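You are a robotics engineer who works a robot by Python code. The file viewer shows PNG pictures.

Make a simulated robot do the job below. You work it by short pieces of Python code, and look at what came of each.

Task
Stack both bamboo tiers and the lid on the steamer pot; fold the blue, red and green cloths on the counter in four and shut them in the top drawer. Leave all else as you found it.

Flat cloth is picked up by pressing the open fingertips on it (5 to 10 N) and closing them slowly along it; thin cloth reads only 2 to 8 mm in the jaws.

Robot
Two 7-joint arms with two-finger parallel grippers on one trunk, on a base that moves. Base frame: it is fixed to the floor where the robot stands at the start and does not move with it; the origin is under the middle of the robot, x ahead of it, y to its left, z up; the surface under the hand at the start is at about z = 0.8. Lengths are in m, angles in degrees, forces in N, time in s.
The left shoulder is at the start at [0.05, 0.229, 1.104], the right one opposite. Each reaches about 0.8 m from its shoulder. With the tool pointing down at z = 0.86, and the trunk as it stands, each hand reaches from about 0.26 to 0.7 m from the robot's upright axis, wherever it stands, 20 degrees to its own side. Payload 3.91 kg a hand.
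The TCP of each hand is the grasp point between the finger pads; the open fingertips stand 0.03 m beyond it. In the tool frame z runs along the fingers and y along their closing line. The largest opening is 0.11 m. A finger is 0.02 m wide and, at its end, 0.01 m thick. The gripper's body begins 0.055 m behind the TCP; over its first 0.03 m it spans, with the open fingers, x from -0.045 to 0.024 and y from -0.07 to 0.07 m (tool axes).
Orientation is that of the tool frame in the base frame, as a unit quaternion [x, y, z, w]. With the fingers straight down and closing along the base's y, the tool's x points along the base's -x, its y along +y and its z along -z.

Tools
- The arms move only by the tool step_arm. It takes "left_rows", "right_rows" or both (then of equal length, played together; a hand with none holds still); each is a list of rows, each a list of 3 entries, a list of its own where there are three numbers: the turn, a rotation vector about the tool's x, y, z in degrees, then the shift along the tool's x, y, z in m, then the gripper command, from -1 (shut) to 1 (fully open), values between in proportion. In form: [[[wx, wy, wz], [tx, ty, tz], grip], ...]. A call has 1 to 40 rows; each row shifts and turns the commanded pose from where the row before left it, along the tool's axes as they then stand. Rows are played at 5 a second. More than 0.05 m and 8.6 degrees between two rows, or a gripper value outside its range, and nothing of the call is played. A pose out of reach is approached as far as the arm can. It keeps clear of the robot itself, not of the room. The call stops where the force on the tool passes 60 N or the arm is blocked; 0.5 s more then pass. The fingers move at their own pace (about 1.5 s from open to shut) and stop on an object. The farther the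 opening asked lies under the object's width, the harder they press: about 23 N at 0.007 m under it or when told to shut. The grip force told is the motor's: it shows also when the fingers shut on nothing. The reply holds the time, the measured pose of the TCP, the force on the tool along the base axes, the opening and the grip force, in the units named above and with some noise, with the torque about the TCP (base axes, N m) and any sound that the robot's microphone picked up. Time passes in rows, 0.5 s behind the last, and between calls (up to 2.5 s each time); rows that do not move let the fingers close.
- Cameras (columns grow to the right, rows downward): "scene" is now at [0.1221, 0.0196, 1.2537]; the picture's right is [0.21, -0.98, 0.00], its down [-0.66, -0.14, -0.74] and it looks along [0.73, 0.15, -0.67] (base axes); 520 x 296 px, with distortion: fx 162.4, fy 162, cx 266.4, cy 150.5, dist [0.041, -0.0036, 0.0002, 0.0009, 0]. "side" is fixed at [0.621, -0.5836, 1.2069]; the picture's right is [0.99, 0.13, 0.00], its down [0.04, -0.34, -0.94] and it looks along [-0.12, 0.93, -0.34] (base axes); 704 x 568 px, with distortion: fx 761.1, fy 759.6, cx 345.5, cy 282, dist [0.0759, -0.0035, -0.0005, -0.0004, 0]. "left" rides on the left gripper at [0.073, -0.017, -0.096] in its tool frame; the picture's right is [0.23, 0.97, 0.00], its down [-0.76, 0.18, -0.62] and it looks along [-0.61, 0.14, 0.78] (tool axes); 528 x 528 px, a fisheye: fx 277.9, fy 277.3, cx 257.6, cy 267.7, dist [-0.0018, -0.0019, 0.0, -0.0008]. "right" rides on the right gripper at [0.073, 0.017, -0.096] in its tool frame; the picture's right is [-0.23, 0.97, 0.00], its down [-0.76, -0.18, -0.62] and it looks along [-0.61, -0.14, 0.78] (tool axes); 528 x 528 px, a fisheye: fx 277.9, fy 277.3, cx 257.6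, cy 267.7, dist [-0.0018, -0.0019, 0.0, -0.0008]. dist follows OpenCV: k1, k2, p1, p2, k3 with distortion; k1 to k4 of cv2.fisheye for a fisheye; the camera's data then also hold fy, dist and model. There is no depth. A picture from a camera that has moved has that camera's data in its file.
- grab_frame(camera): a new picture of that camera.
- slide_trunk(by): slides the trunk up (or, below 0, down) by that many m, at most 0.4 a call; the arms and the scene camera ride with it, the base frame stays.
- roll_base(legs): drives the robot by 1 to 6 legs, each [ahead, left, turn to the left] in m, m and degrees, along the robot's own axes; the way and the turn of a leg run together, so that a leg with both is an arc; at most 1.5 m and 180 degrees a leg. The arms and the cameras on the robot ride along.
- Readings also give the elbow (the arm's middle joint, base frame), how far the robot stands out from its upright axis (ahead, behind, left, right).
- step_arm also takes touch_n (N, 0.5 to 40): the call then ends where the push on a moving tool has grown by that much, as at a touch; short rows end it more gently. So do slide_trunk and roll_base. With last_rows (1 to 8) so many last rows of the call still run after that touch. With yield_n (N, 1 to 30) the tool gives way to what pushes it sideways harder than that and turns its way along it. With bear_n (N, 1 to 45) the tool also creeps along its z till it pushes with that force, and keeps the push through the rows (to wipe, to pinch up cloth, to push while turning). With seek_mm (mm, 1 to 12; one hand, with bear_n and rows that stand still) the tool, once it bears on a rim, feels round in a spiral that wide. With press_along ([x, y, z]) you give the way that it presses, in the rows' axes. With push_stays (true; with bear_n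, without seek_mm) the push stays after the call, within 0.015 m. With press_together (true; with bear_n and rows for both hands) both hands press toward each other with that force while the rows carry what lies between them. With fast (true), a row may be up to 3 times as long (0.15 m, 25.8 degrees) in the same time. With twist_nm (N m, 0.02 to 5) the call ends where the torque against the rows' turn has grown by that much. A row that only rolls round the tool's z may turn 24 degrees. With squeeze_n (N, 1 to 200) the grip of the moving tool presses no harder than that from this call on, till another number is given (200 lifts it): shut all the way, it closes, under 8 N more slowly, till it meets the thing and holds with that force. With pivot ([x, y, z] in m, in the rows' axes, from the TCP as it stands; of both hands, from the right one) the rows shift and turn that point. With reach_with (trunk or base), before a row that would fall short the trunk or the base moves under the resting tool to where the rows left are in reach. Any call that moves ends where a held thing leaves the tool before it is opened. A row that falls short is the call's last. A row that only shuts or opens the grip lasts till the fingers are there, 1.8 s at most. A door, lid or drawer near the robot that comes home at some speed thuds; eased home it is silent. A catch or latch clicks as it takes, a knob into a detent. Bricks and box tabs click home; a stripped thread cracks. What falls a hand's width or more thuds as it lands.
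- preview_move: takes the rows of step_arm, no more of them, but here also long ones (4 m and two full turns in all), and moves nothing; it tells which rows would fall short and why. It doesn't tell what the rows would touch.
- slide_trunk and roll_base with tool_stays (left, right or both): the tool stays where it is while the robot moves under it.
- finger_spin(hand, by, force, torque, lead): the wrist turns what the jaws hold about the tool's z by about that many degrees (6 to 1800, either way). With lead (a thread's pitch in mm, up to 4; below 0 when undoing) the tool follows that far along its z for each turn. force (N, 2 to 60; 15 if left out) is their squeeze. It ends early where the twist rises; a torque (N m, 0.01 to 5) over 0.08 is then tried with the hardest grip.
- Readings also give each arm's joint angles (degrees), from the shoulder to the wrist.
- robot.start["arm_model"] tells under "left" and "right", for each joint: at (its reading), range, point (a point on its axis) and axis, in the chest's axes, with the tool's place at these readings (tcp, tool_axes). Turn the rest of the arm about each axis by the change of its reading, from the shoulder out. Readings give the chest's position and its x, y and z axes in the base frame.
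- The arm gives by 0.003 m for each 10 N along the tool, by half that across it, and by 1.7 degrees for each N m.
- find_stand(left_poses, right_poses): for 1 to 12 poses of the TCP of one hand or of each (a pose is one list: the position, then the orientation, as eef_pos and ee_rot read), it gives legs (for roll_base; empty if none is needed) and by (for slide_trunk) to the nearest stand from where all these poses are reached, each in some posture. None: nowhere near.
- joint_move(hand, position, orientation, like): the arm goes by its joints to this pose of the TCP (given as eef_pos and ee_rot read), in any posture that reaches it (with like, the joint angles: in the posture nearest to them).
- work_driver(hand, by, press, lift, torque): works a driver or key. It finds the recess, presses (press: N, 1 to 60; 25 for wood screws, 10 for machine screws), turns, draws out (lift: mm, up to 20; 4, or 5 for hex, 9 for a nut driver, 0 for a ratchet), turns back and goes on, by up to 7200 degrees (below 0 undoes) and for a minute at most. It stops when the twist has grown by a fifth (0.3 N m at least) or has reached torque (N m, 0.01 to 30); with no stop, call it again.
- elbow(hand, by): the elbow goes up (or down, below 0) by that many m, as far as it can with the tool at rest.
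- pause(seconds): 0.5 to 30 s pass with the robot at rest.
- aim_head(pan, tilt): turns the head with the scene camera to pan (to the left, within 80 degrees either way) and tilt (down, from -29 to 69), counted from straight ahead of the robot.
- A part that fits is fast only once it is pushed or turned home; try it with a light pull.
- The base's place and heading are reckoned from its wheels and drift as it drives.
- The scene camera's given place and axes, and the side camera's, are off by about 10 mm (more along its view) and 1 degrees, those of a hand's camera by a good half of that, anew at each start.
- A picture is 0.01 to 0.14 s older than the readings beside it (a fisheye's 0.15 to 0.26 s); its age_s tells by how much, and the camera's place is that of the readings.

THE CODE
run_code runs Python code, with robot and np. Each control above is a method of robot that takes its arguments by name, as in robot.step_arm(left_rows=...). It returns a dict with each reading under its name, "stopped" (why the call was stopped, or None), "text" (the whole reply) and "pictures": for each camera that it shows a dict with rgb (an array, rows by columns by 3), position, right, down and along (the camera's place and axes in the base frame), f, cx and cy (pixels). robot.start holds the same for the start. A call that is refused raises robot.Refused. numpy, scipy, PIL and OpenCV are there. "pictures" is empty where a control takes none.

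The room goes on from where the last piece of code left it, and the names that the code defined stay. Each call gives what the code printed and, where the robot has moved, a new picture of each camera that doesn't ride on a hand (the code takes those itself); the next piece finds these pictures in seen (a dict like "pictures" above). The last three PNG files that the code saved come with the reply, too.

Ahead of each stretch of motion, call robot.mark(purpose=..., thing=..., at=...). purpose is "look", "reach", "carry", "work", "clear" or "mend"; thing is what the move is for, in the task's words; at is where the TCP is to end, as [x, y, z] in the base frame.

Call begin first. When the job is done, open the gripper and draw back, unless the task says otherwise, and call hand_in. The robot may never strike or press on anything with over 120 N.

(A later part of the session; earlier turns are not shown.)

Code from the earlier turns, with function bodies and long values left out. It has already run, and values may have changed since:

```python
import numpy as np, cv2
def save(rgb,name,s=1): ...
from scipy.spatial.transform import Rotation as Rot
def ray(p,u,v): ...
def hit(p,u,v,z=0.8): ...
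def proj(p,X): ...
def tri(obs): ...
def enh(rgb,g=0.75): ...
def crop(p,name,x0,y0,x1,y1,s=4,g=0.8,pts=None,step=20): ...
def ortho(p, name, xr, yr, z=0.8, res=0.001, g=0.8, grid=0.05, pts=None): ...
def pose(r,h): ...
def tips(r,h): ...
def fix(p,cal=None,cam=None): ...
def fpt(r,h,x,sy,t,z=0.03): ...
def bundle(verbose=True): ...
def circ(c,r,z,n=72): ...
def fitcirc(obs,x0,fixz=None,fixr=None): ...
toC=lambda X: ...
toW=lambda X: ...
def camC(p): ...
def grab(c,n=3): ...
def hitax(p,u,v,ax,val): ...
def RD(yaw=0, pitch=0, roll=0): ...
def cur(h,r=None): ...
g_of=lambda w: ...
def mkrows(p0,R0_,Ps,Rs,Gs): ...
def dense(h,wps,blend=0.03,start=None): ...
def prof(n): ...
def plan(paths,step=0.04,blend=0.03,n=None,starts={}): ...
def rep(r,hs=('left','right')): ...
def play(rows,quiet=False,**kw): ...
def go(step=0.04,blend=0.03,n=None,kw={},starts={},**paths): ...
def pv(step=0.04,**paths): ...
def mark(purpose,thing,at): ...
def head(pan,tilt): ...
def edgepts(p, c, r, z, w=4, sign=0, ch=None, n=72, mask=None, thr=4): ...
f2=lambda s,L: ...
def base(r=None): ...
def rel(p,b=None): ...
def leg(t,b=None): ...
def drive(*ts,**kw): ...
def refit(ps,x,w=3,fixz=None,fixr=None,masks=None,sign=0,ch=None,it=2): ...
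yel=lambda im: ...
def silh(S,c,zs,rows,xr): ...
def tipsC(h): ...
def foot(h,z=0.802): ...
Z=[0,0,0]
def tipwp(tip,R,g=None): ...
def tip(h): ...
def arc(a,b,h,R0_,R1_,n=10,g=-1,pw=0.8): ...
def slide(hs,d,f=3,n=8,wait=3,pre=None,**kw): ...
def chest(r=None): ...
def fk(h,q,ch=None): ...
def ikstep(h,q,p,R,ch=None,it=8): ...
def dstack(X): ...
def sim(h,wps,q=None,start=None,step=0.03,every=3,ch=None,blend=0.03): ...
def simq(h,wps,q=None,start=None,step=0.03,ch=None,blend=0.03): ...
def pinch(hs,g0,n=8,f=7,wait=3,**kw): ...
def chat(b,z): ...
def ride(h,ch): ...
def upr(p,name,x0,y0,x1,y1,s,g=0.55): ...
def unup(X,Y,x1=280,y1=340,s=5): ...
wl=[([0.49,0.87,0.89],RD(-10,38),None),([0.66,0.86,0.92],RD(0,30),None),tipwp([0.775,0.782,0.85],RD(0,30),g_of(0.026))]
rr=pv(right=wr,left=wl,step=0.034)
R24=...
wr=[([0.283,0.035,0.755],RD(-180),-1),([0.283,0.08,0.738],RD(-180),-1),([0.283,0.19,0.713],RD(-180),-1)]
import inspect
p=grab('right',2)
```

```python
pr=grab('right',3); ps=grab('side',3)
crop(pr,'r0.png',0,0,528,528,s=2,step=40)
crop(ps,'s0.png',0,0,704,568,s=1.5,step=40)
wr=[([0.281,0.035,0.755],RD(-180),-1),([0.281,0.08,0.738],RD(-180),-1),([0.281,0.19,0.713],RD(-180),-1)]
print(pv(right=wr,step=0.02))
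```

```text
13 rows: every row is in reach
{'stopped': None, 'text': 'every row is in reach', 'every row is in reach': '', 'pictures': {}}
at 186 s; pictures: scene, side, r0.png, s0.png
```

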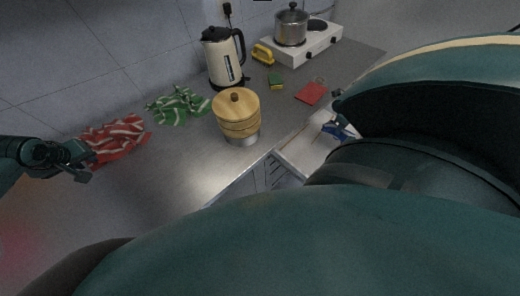

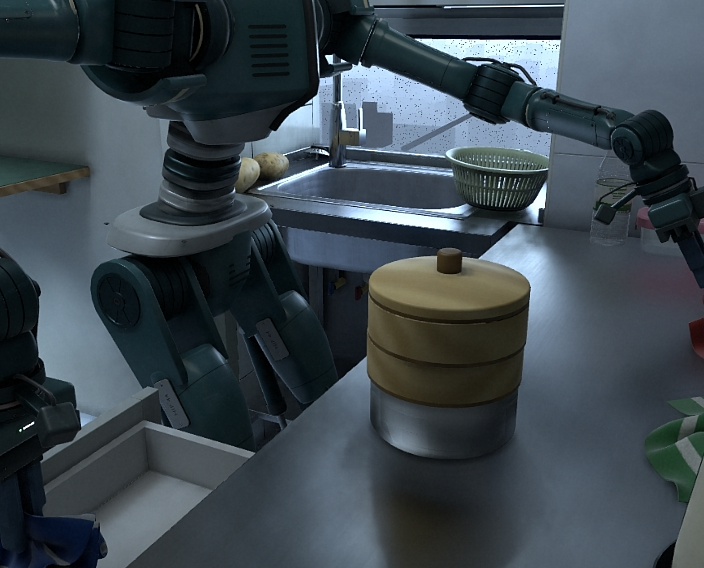

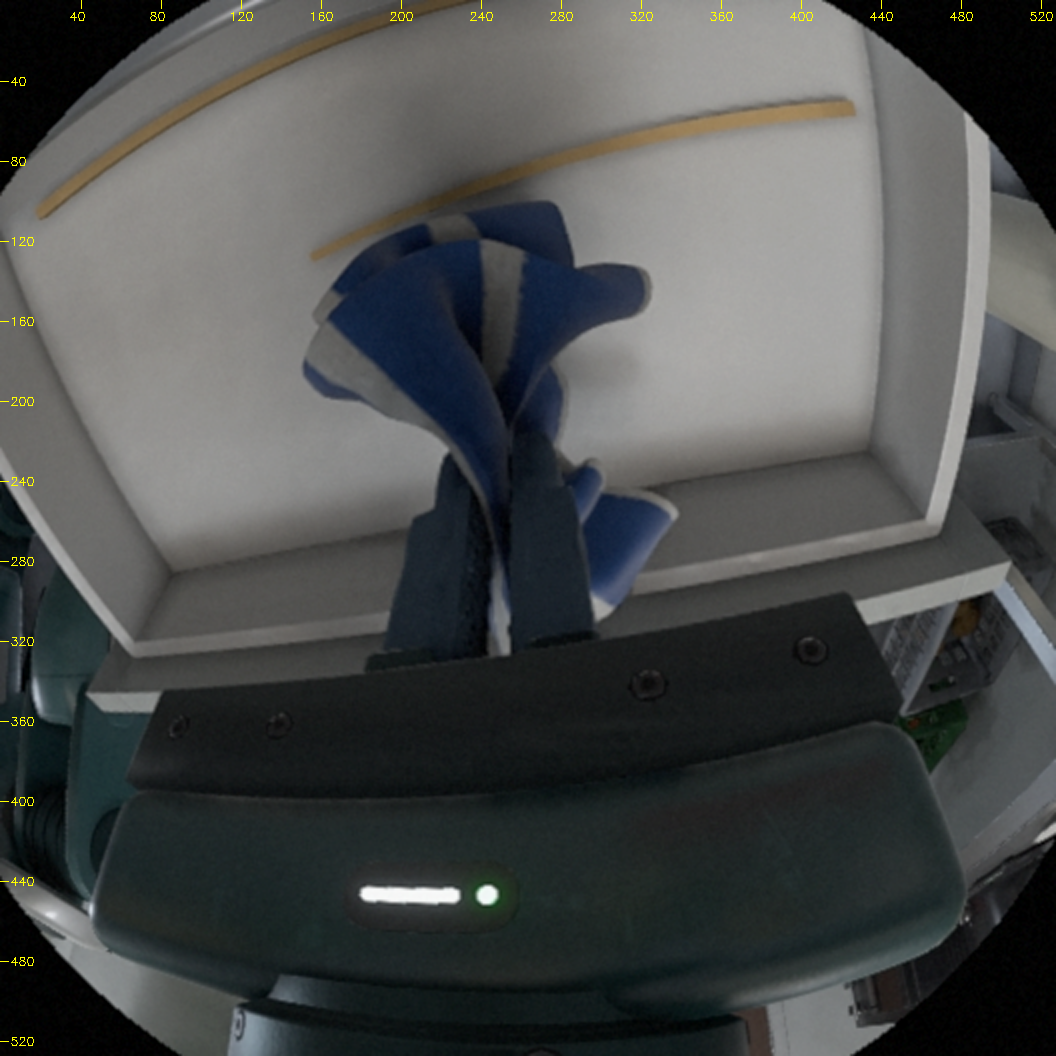

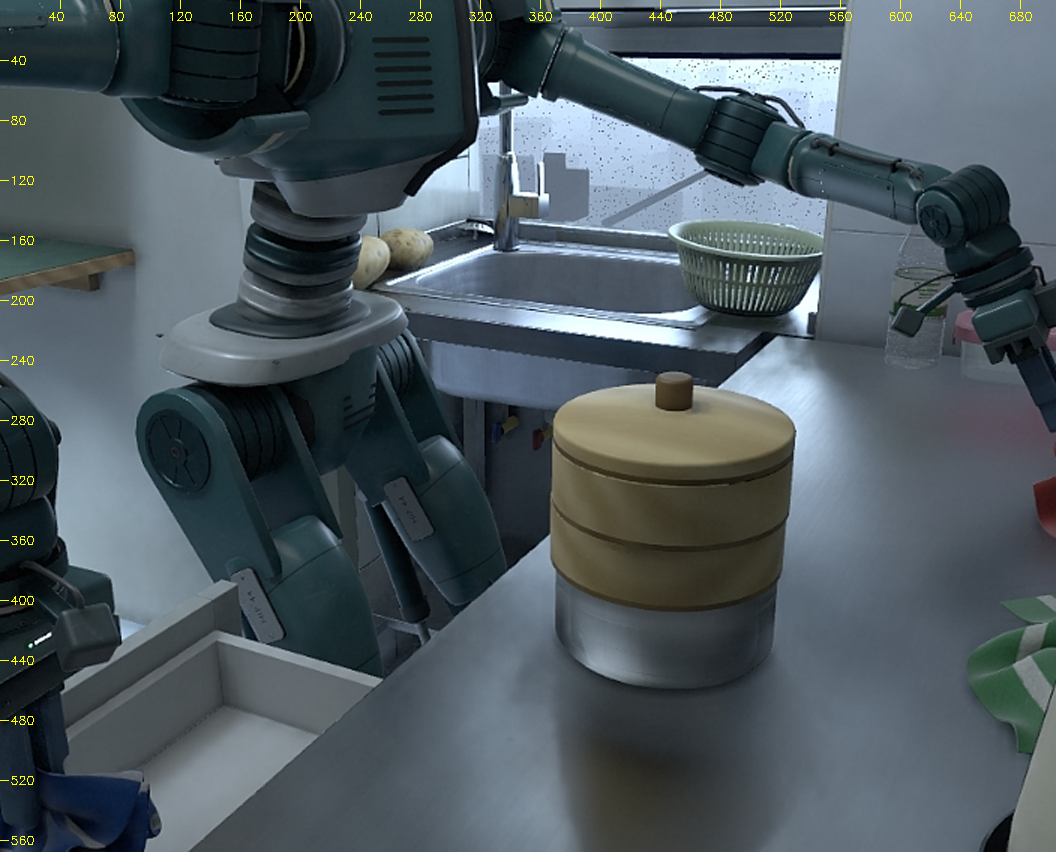

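```python
mark('carry','blue cloth',[0.281,0.19,0.713])
wr=[([0.281,0.035,0.755],RD(-180),-1),([0.281,0.08,0.738],RD(-180),-1),([0.281,0.188,0.714],RD(-180),-1)]
r=go(right=wr,step=0.02,blend=0.01)
pr=grab('right',3); ps=grab('side',3)
crop(pr,'r0.png',0,0,528,400,s=2,step=40)
crop(ps,'s0.png',0,350,300,568,s=4,step=20)
```

```text
right p [0.2813 0.1883 0.7146] yaw 179.8 z [ 0.007 -0.003 -1.   ] F [ 0.5 -1.   3.6] T [-0.06  0.07  0.02] gap 0.0081 gf 21.4 elb [0.17 0.08 1.16] q [62.1, 86.0, -127.3, 112.2, -132.3, 34.1, 50.5]
t 189.3 stopped None base [0.089 0.611] 0.4 chest z 1.188
  >> right joints allow a turn about the tool's z of: [120.0, -220.0] | stops so far: 1
at 189 s; pictures: scene, side, r0.png, s0.png
```

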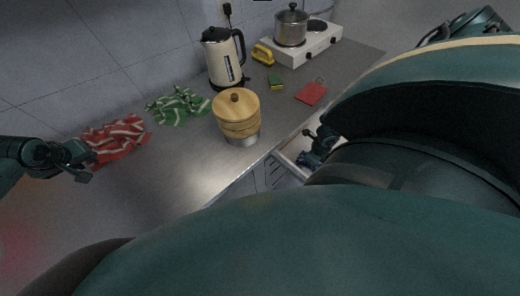

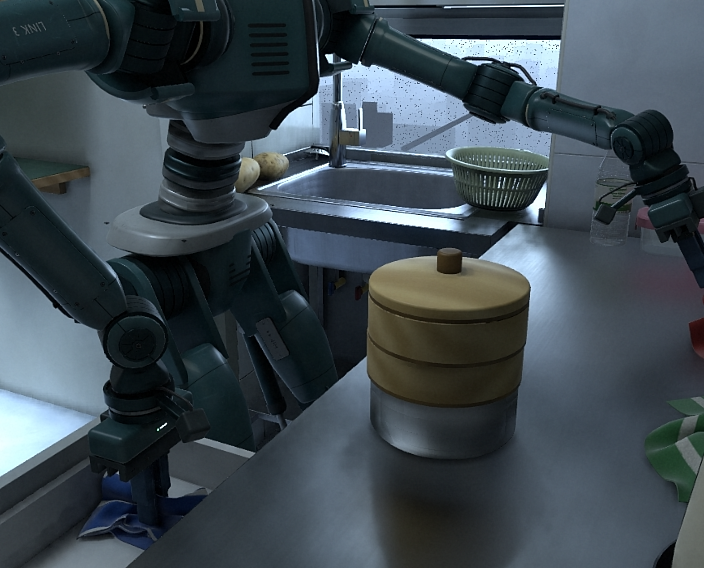

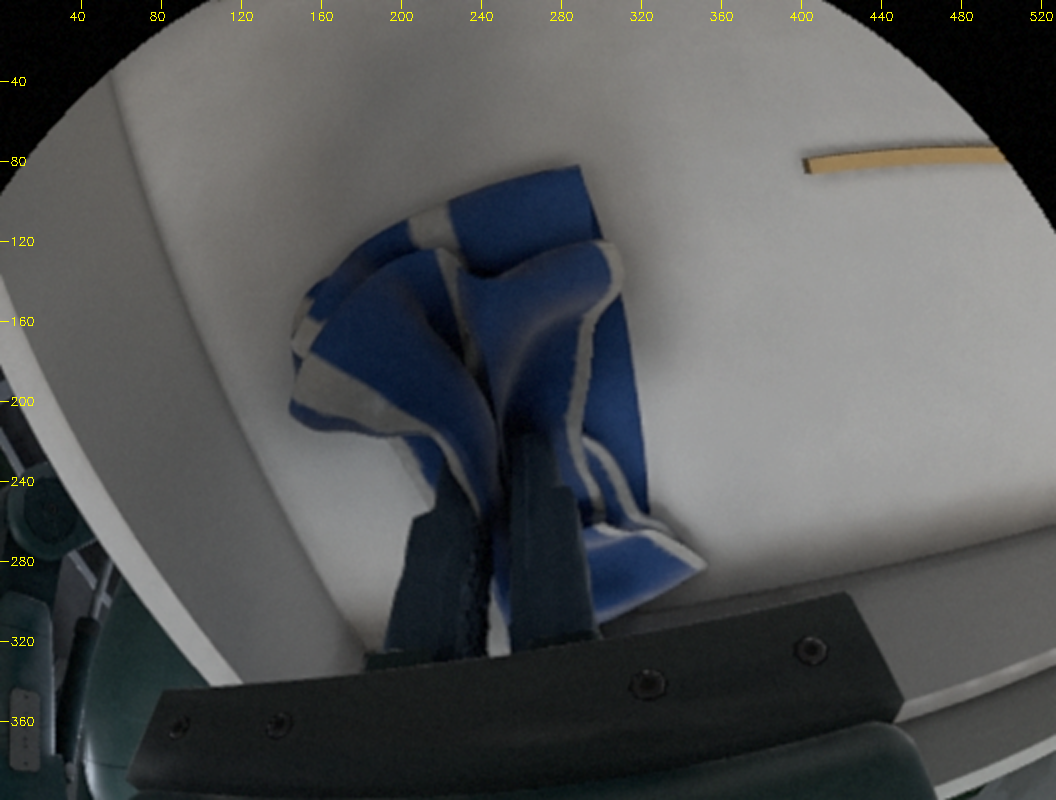

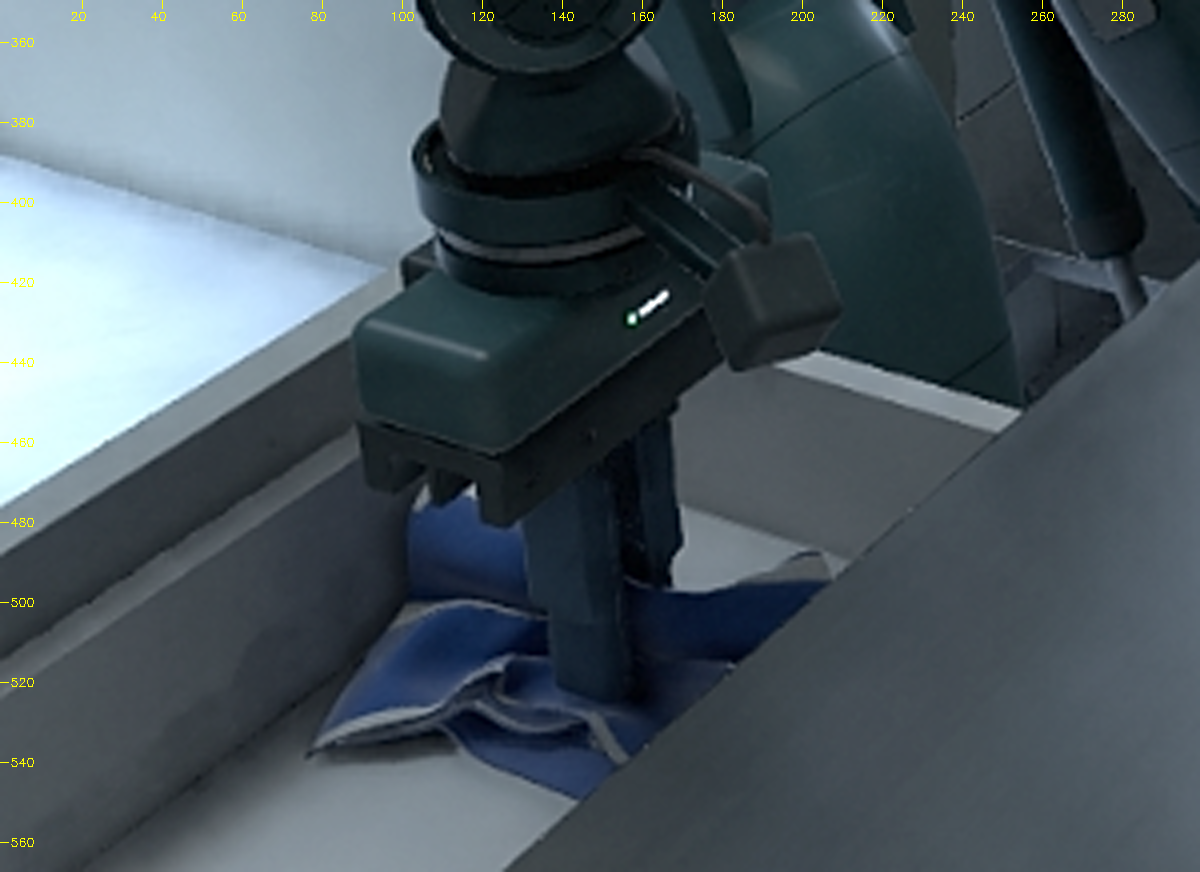

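```python
ortho(pr,'o0.png',(0.17,0.42),(0.05,0.30),z=0.678,res=0.0004,grid=0.02)
for px,py in [(78,538),(100,500),(100,478)]:
    print(hit(ps,px,py,0.678))
print(hit(pr,352,282,0.678),hit(pr,288,83,0.678))
```

```text
[0.22876399 0.1413433  0.678     ]
[0.20189295 0.20040148 0.678     ]
[0.17080818 0.23257449 0.678     ]
[0.22699985 0.13172179 0.678     ] [0.3569063  0.15409684 0.678     ]
at 189 s; pictures: o0.png
```

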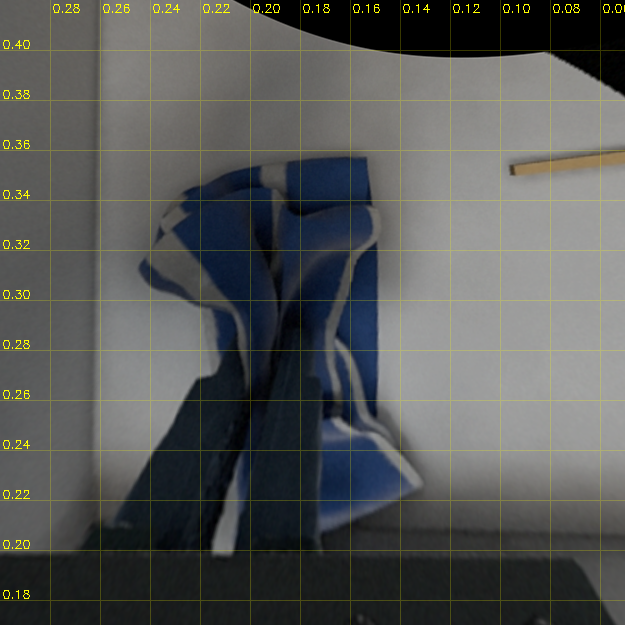

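```python
mark('work','blue cloth',[0.289,0.186,0.709])
R=cur('right')[1]
rows=[[Z,(R.T@np.array([0.008,-0.002,-0.001])).tolist(),-1]]+[[Z,Z,-1]]*3
n=6
rows+=[[Z,[0,0,0.0001],g_of(0.012+(0.096-0.012)*(i+1)/n)] for i in range(n)]
r=play({'right':rows},bear_n=4)
pr=grab('right',3); ps=grab('side',3)
crop(pr,'r0.png',0,0,528,400,s=2,step=40)
crop(ps,'s0.png',0,350,300,568,s=4,step=20)
```

```text
right p [0.2902 0.1876 0.7142] yaw 179.8 z [ 0.001 -0.006 -1.   ] F [0.4 1.  3.1] T [-0.19  0.05  0.02] gap 0.0958 gf 0.1 elb [0.17 0.08 1.16] q [62.6, 85.1, -126.5, 111.3, -130.1, 34.9, 49.1]
t 192.7 stopped None base [0.089 0.611] 0.4 chest z 1.1879
  >> right joints allow a turn about the tool's z of: [120.0, -220.0] | stops so far: 1
at 193 s; pictures: scene, side, r0.png, s0.png
```

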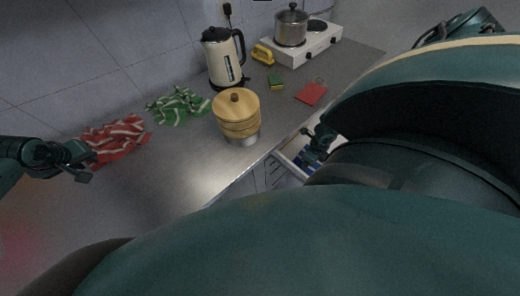

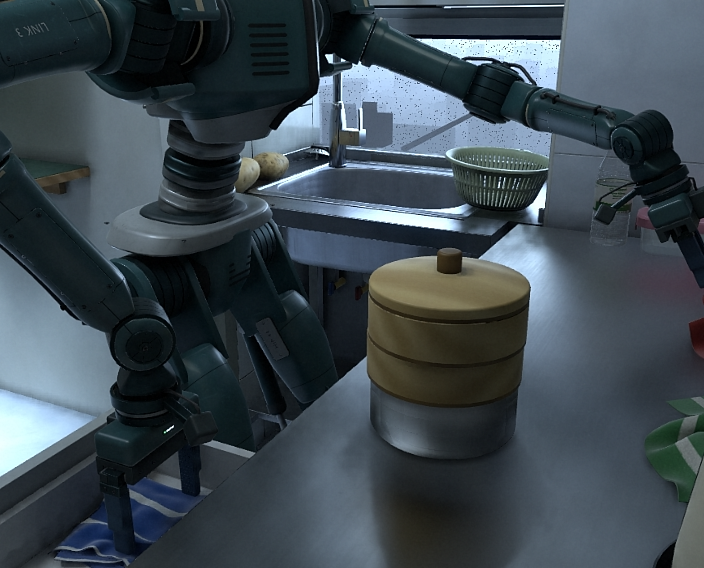

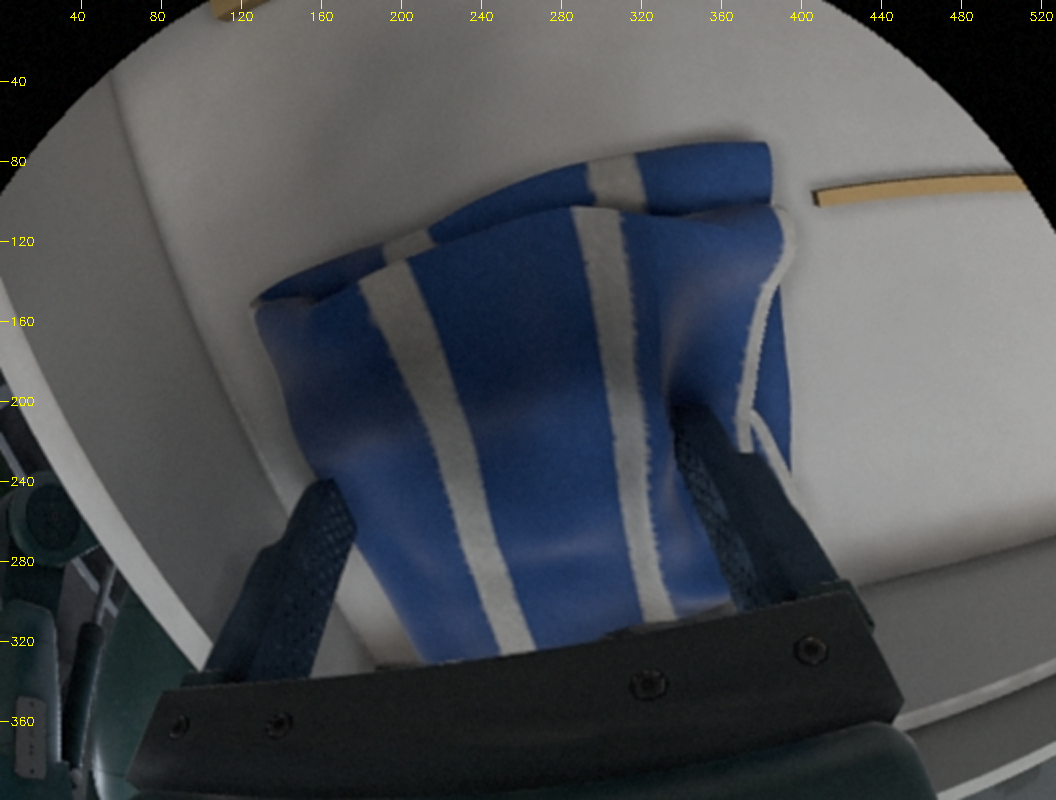

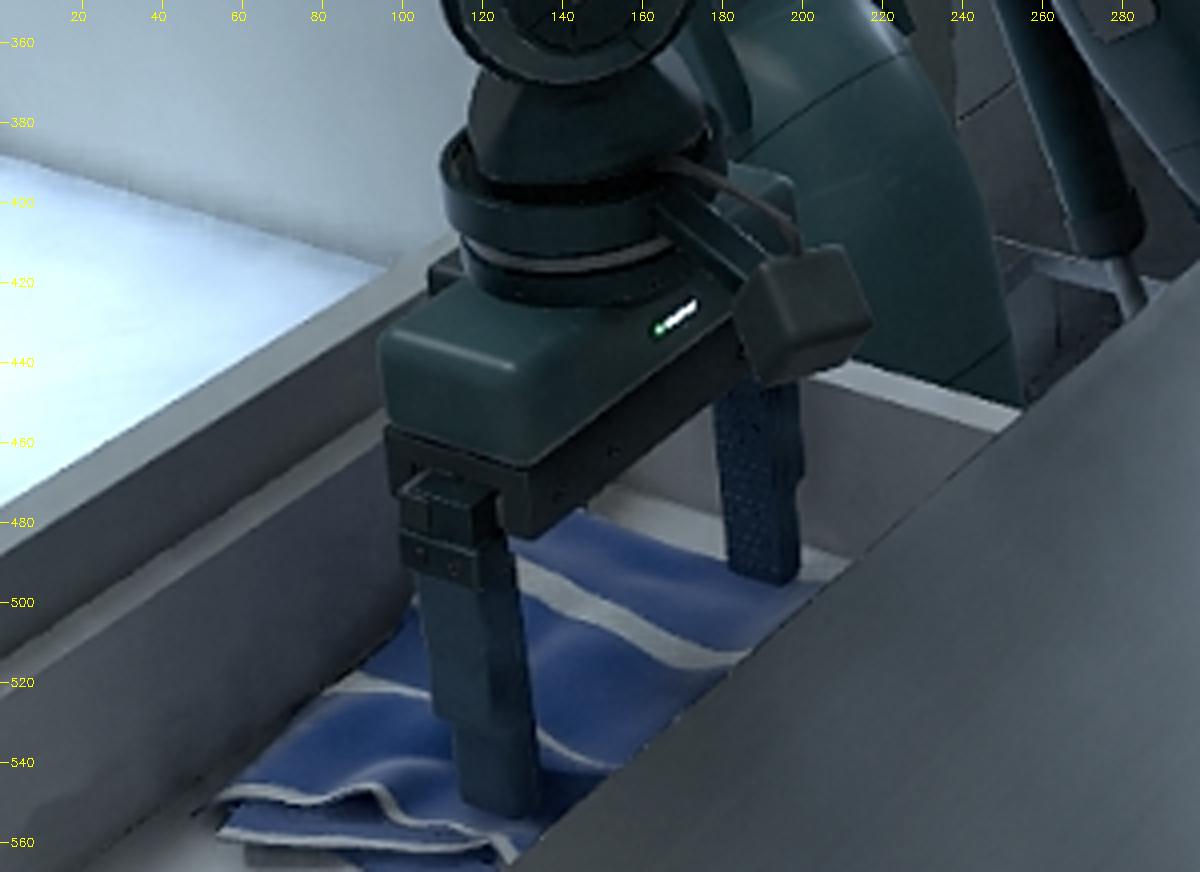

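```python
mark('clear','blue cloth',[0.29,0.17,0.84])
r=go(right=[([0.29,0.187,0.76],RD(-180),g_of(0.096)),([0.29,0.175,0.84],RD(-180),g_of(0.096))],step=0.035,blend=0.02)
pr=grab('right',3); ps=grab('side',3)
crop(pr,'r0.png',0,0,528,400,s=2,step=40)
crop(ps,'s0.png',0,350,300,568,s=4,step=20)
ortho(pr,'o0.png',(0.17,0.46),(0.0,0.30),z=0.680,res=0.0004,grid=0.02);
```

```text
right p [0.2895 0.1731 0.8387] yaw 179.9 z [ 0.001  0.004 -1.   ] F [ 0.3  0.2 -0.1] T [-0.05  0.05  0.01] gap 0.0958 gf 0.1 elb [0.07 0.09 1.21] q [68.1, 107.7, -109.9, 127.5, -111.9, 54.1, 25.8]
t 194.2 stopped None base [0.089 0.611] 0.4 chest z 1.1879
  >> right joints allow a turn about the tool's z of: [150.0, -200.0] | stops so far: 1
at 194 s; pictures: scene, side, r0.png, s0.png, o0.png
```

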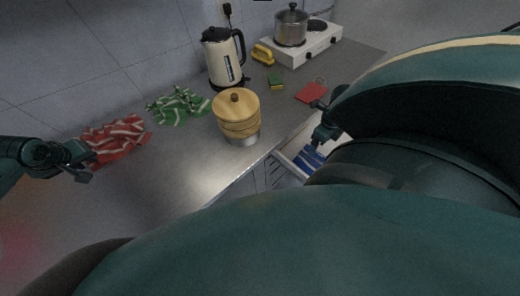

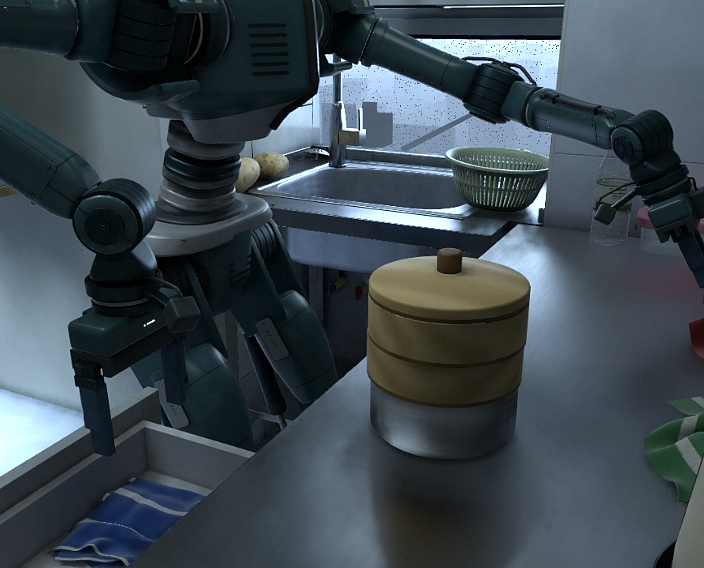

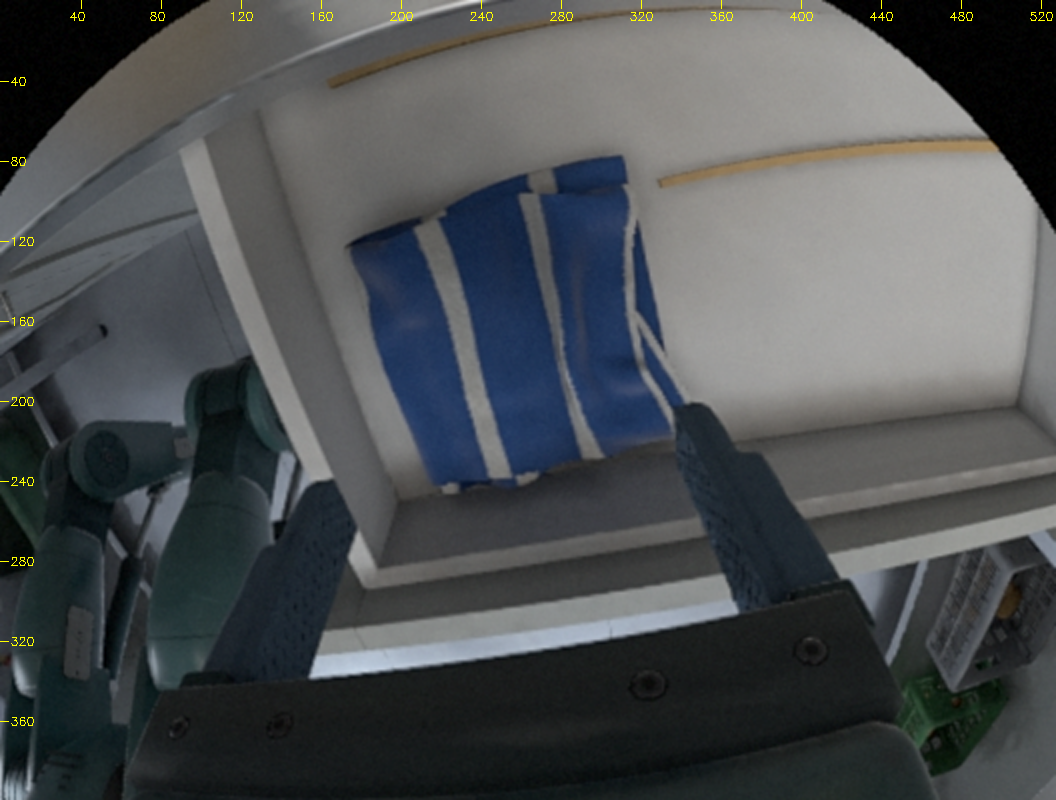

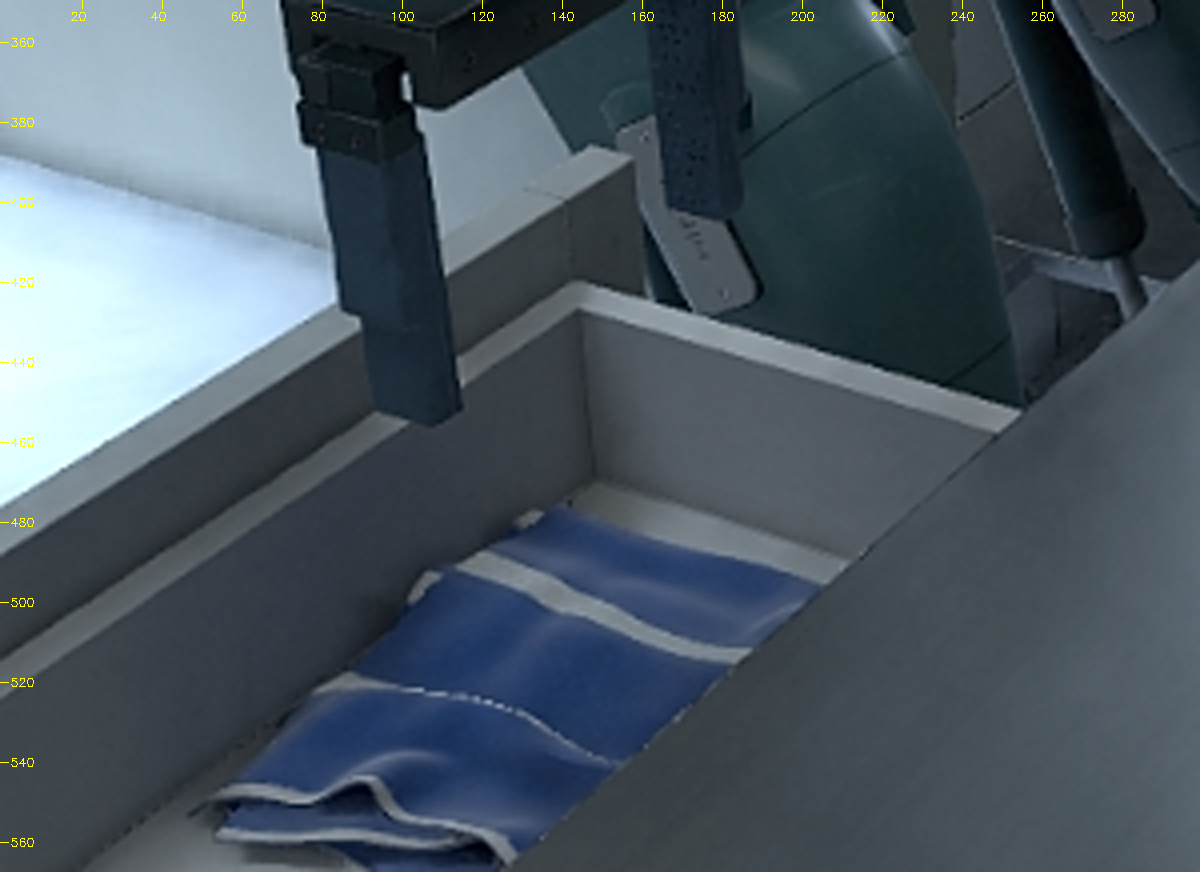

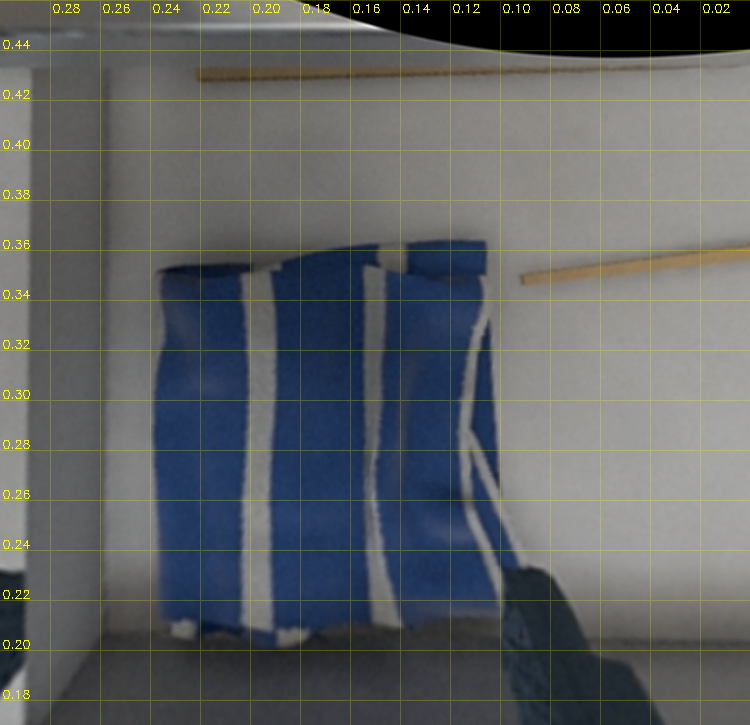

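```python
mark('look','red cloth',[0.7605,0.783,0.876])
head(2,50)
pl=grab('left',3); pc=grab('scene',4)
crop(pl,'l0.png',0,0,528,400,s=2,step=40)
ortho(pl,'o0.png',(0.70,1.05),(0.50,0.92),z=0.805,res=0.0005,grid=0.05)
ortho(pc,'o1.png',(0.40,1.05),(0.2,1.05),z=0.805,res=0.001,grid=0.05);
```

```text
at 196 s; pictures: scene, side, l0.png, o0.png, o1.png
```

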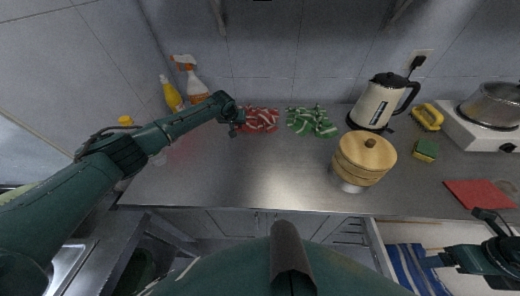

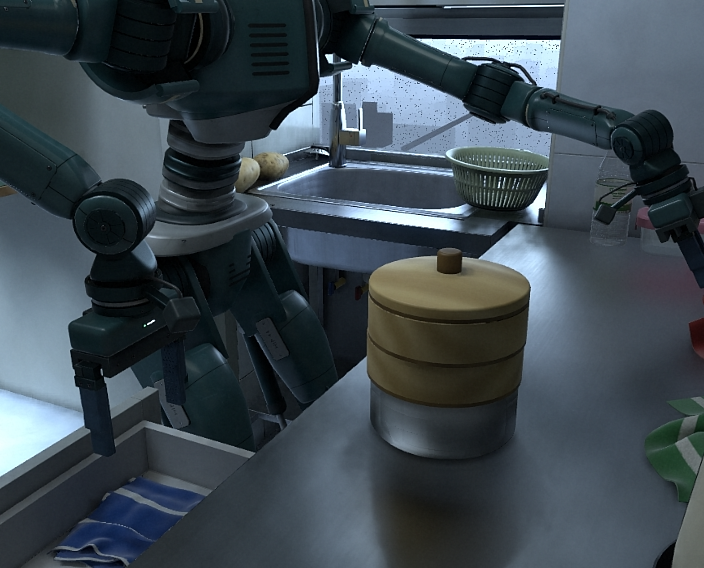

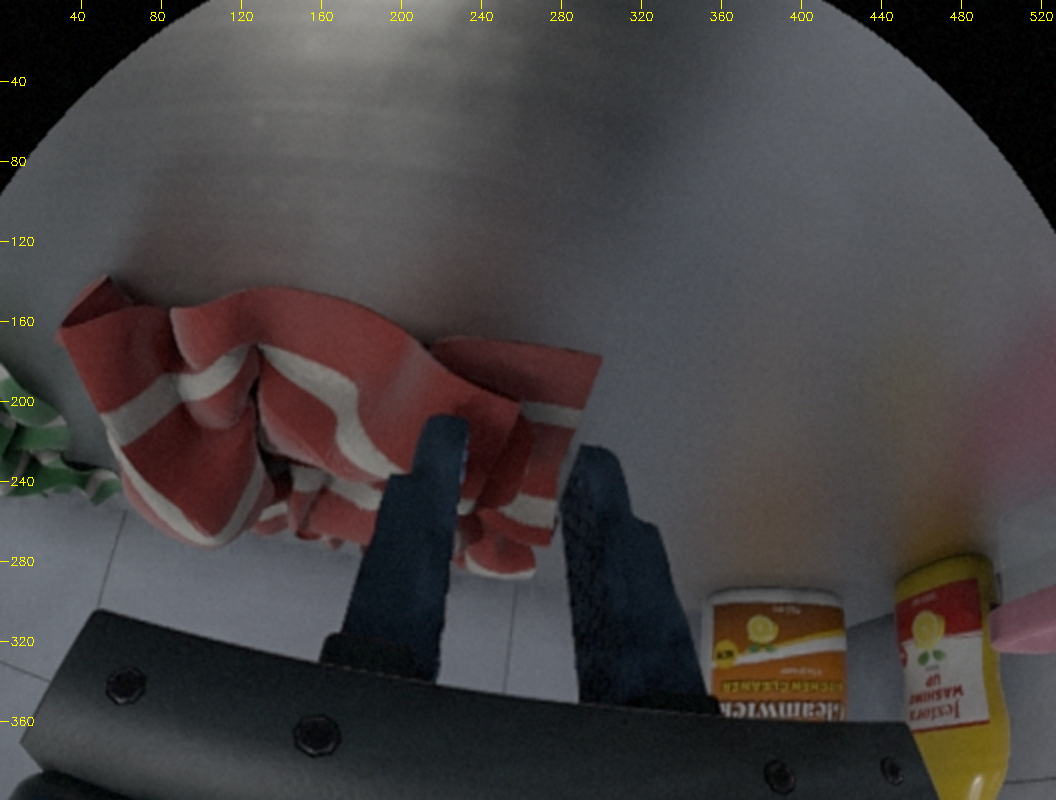

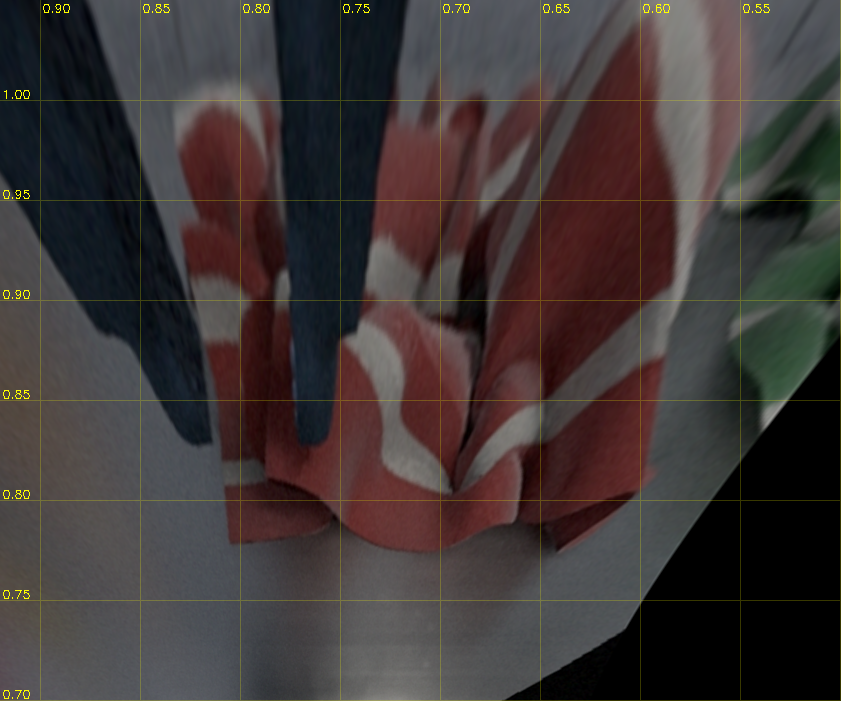

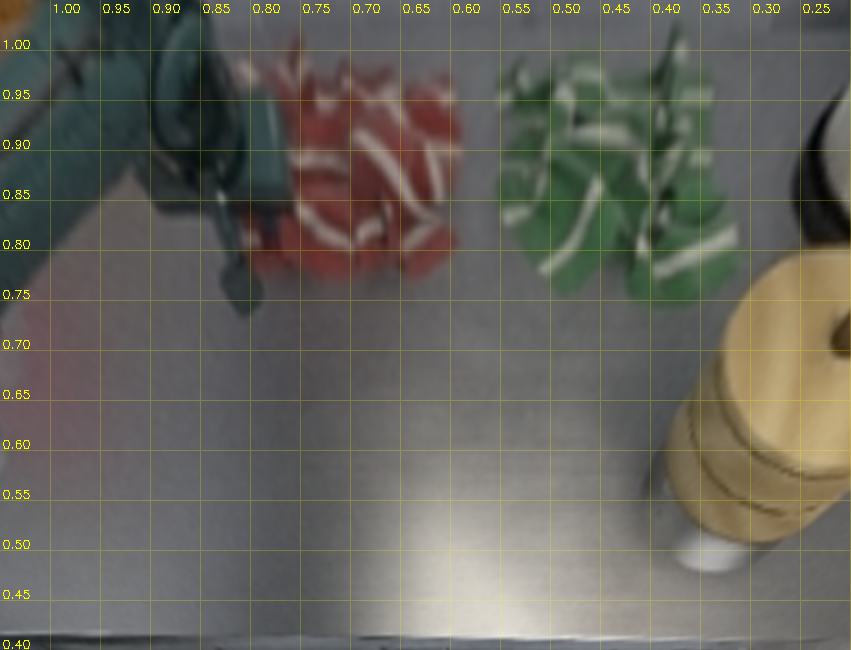

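```python
pl=grab('left',8); pc=grab('scene',8)
crop(pl,'l0.png',10,120,170,290,s=6,g=0.6,step=20)
crop(pl,'l1.png',150,130,320,300,s=6,g=0.6,step=20)
crop(pc,'c0.png',225,95,345,145,s=10,g=0.7,step=10)
```

```text
at 196 s; pictures: l0.png, l1.png, c0.png
```

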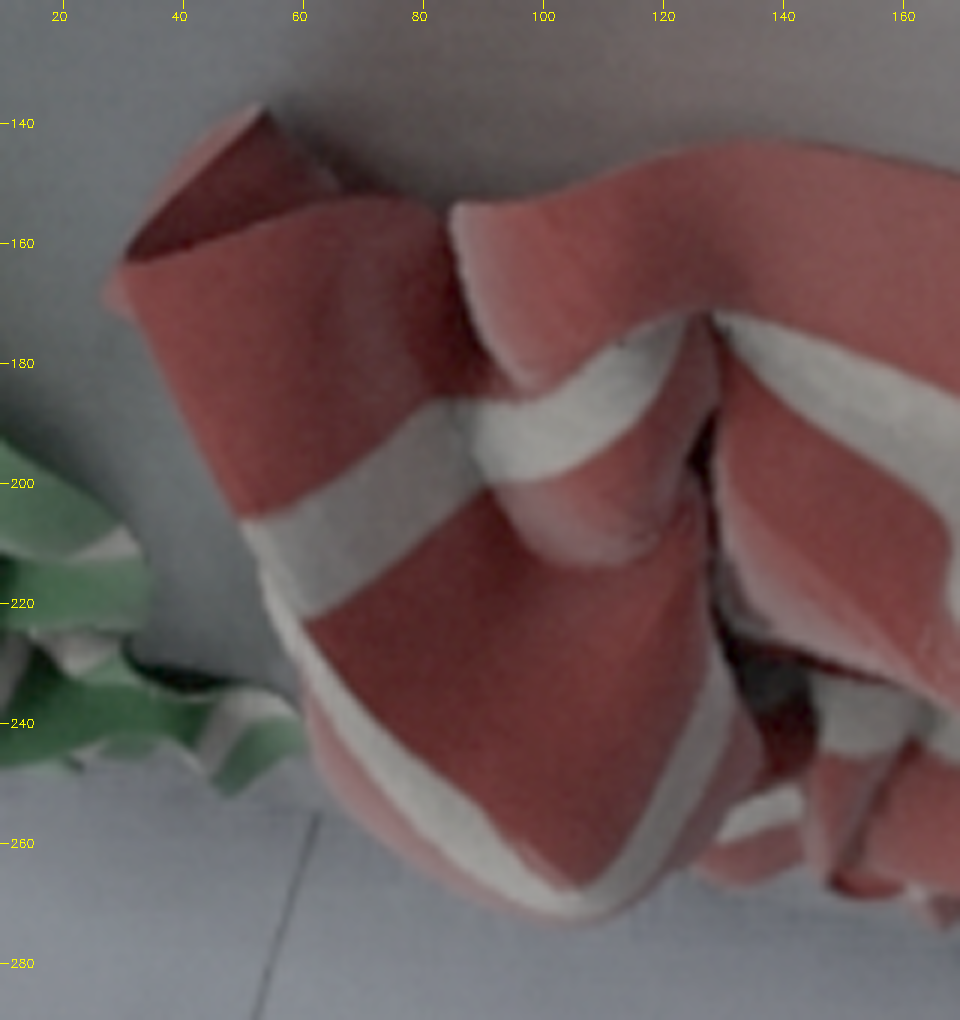

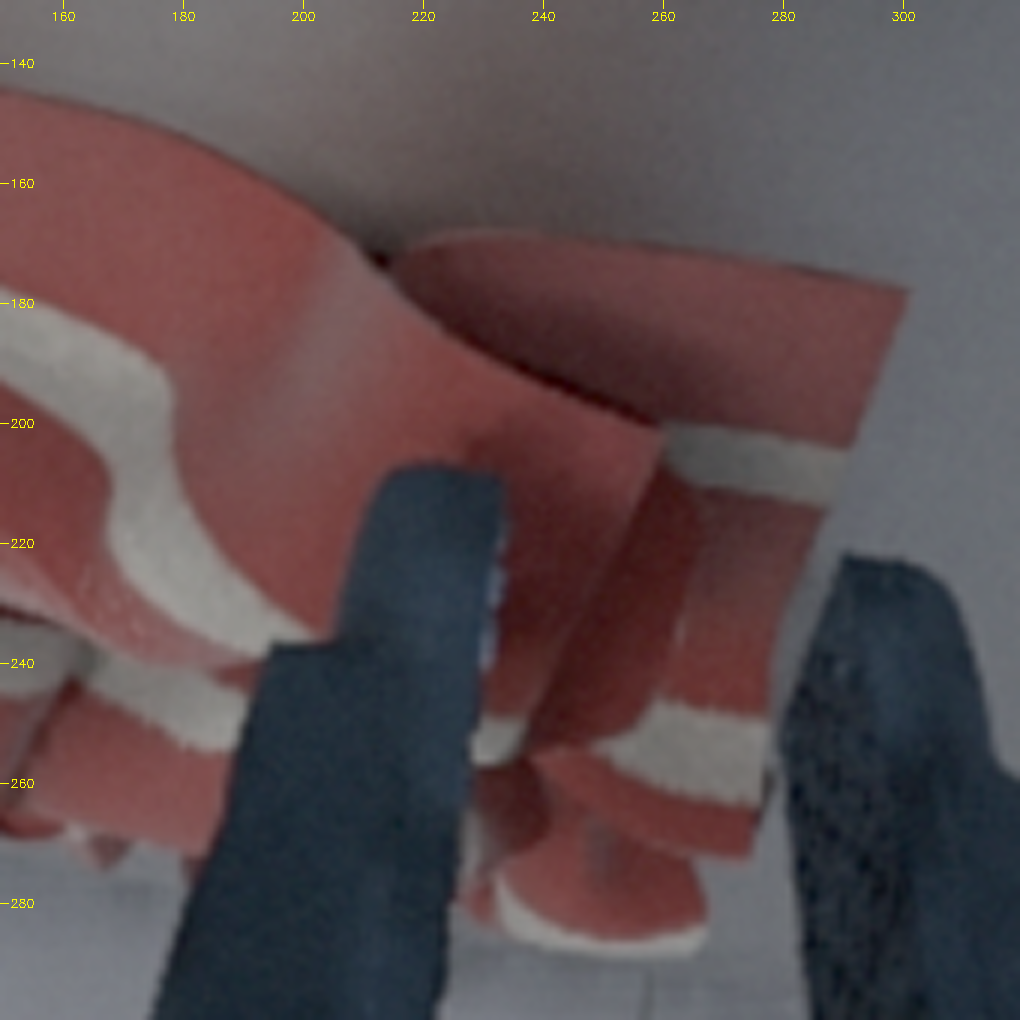

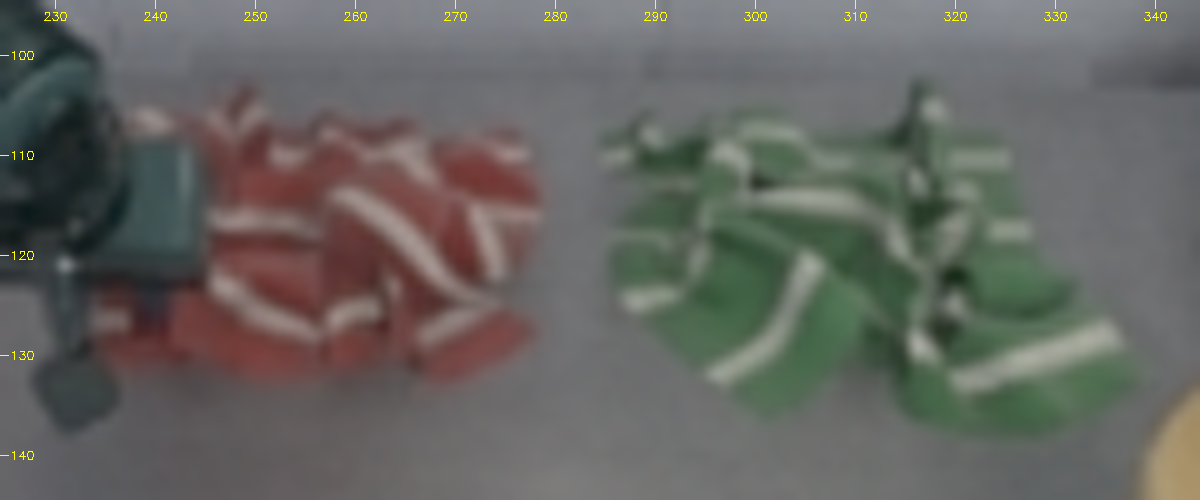

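```python
g3=g_of(0.035)
wr=[([0.31,0.17,1.0],RD(-180),g_of(0.08)),([0.38,0.30,1.08],RD(-170),g_of(0.05)),([0.46,0.50,1.06],RD(-160),g3),([0.56,0.60,0.97],RD(-150),g3)]
q,st=sim('right',wr,every=3)
def LEAN(yaw,lean):  # closing direction by yaw, fingers lean along the hand's own forward
    return Rot.from_euler('z',yaw,degrees=True).as_matrix()@RD(0,lean)
RB=LEAN(45,12)@Rot.from_euler('z',180,degrees=True).as_matrix()
q2,st2=sim('right',[([0.66,0.68,0.835],RB,g3)],q=q,start=st,every=2)
q3,st3=sim('right',[([0.56,0.62,1.0],RD(-165),g3),([0.38,0.57,1.13],RD(-180),g3),([0.36,0.57,1.0],RD(-180),g3),([0.62,0.57,0.95],RD(-180),g3),([0.45,0.57,0.84],RD(-180),g3)],q=q2,start=st2,every=3)
```

```text
3 [0.297 0.172 0.897] elb [0.04 0.09 1.22] q [  71  114 -100  132 -103   65   21] err 0.000 arm-stack 0.202 hand-stack 0.134
6 [0.309 0.172 0.985] elb [0.02 0.1  1.22] q [ 77 117 -84 134 -90  82  18] err 0.000 arm-stack 0.247 hand-stack 0.172
9 [0.341 0.228 1.036] elb [0.08 0.08 1.2 ] q [ 80 105 -72 137 -82  94  29] err 0.000 arm-stack 0.252 hand-stack 0.164
12 [0.378 0.298 1.075] elb [0.19 0.08 1.19] q [ 84  85 -65 136 -77 103  43] err 0.000 arm-stack 0.264 hand-stack 0.130
15 [0.412 0.38  1.072] elb [0.29 0.12 1.18] q [ 85  64 -67 132 -79 105  55] err 0.000 arm-stack 0.238 hand-stack 0.107
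18 [0.445 0.462 1.064] elb [0.37 0.18 1.18] q [ 85  45 -71 124 -84 105  61] err 0.000 arm-stack 0.195 hand-stack 0.116
21 [0.489 0.529 1.034] elb [0.41 0.24 1.16] q [ 84  31 -76 111 -91 102  56] err 0.000 arm-stack 0.149 hand-stack 0.136
24 [0.542 0.582 0.986] elb [0.44 0.3  1.14] q [ 81  19 -81  93 -98  97  45] err 0.000 arm-stack 0.118 hand-stack 0.120
26 [0.56 0.6  0.97] elb [0.44 0.33 1.14] q [  80   15  -82   86 -100   95   40] err 0.000 arm-stack 0.110 hand-stack 0.124
right min arm-stack 0.110 hand-stack 0.106 max err 0.000
2 [0.574 0.611 0.951] elb [0.44 0.34 1.13] q [  79   13  -83   82 -102   91   36] err 0.000 arm-stack 0.103 hand-stack 0.125
4 [0.603 0.634 0.912] elb [0.44 0.36 1.11] q [  76    8  -85   72 -106   84   28] err 0.000 arm-stack 0.088 hand-stack 0.144
6 [0.631 0.657 0.874] elb [0.44 0.4  1.1 ] q [  73    2  -86   60 -108   76   18] err 0.000 arm-stack 0.077 hand-stack 0.168
8 [0.655 0.676 0.841] elb [0.43 0.43 1.09] q [  70   -5  -87   45 -109   69    7] err 0.000 arm-stack 0.079 hand-stack 0.193
9 [0.66  0.68  0.835] elb [0.43 0.44 1.08] q [  70   -7  -86   42 -109   67    5] err 0.000 arm-stack 0.081 hand-stack 0.198
right min arm-stack 0.076 hand-stack 0.124 max err 0.000
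3 [0.631 0.663 0.883] elb [0.44 0.4  1.1 ] q [  74    1  -86   60 -109   77   23] err 0.000 arm-stack 0.081 hand-stack 0.171
6 [0.587 0.636 0.955] elb [0.44 0.36 1.13] q [  79    8  -82   76 -104   91   44] err 0.000 arm-stack 0.103 hand-stack 0.150
9 [0.534 0.613 1.019] elb [0.44 0.33 1.15] q [ 83  14 -77  91 -97 101  63] err 0.000 arm-stack 0.121 hand-stack 0.171
12 [0.464 0.593 1.069] elb [0.44 0.31 1.17] q [ 86  18 -72 108 -89 107  82] err 0.000 arm-stack 0.139 hand-stack 0.205
15 [0.395 0.574 1.118] elb [0.44 0.3  1.2 ] q [ 90  20 -66 120 -77 111 101] err 0.000 arm-stack 0.164 hand-stack 0.246
18 [0.369 0.57  1.061] elb [0.43 0.29 1.16] q [ 84  22 -71 128 -84 106 107] err 0.000 arm-stack 0.138 hand-stack 0.218
21 [0.386 0.57  0.995] elb [0.42 0.28 1.13] q [ 77  24 -79 127 -96 102 101] err 0.000 arm-stack 0.106 hand-stack 0.168
24 [0.473 0.57  0.978] elb [0.42 0.28 1.13] q [ 77  24 -80 110 -99  99  84] err 0.000 arm-stack 0.107 hand-stack 0.122
27 [0.559 0.57  0.962] elb [0.43 0.3  1.13] q [  78   20  -81   90 -101   95   69] err 0.000 arm-stack 0.104 hand-stack 0.108
30 [0.598 0.57  0.936] elb [0.43 0.32 1.12] q [  77   17  -82   78 -103   92   61] err 0.000 arm-stack 0.095 hand-stack 0.094
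33 [0.524 0.57  0.888] elb [0.42 0.29 1.09] q [  70   22  -85   95 -108   89   73] err 0.000 arm-stack 0.074 hand-stack 0.090
36 [0.458 0.57  0.845] elb [0.4  0.28 1.06] q [  65   25  -90  106 -115   86   83] err 0.000 arm-stack 0.055 hand-stack 0.104
37 [0.45 0.57 0.84] elb [0.4  0.28 1.06] q [  64   25  -91  107 -116   86   84] err 0.000 arm-stack 0.054 hand-stack 0.108
right min arm-stack 0.054 hand-stack 0.090 max err 0.000
at 196 s; pictures: none, as the robot has not moved
```

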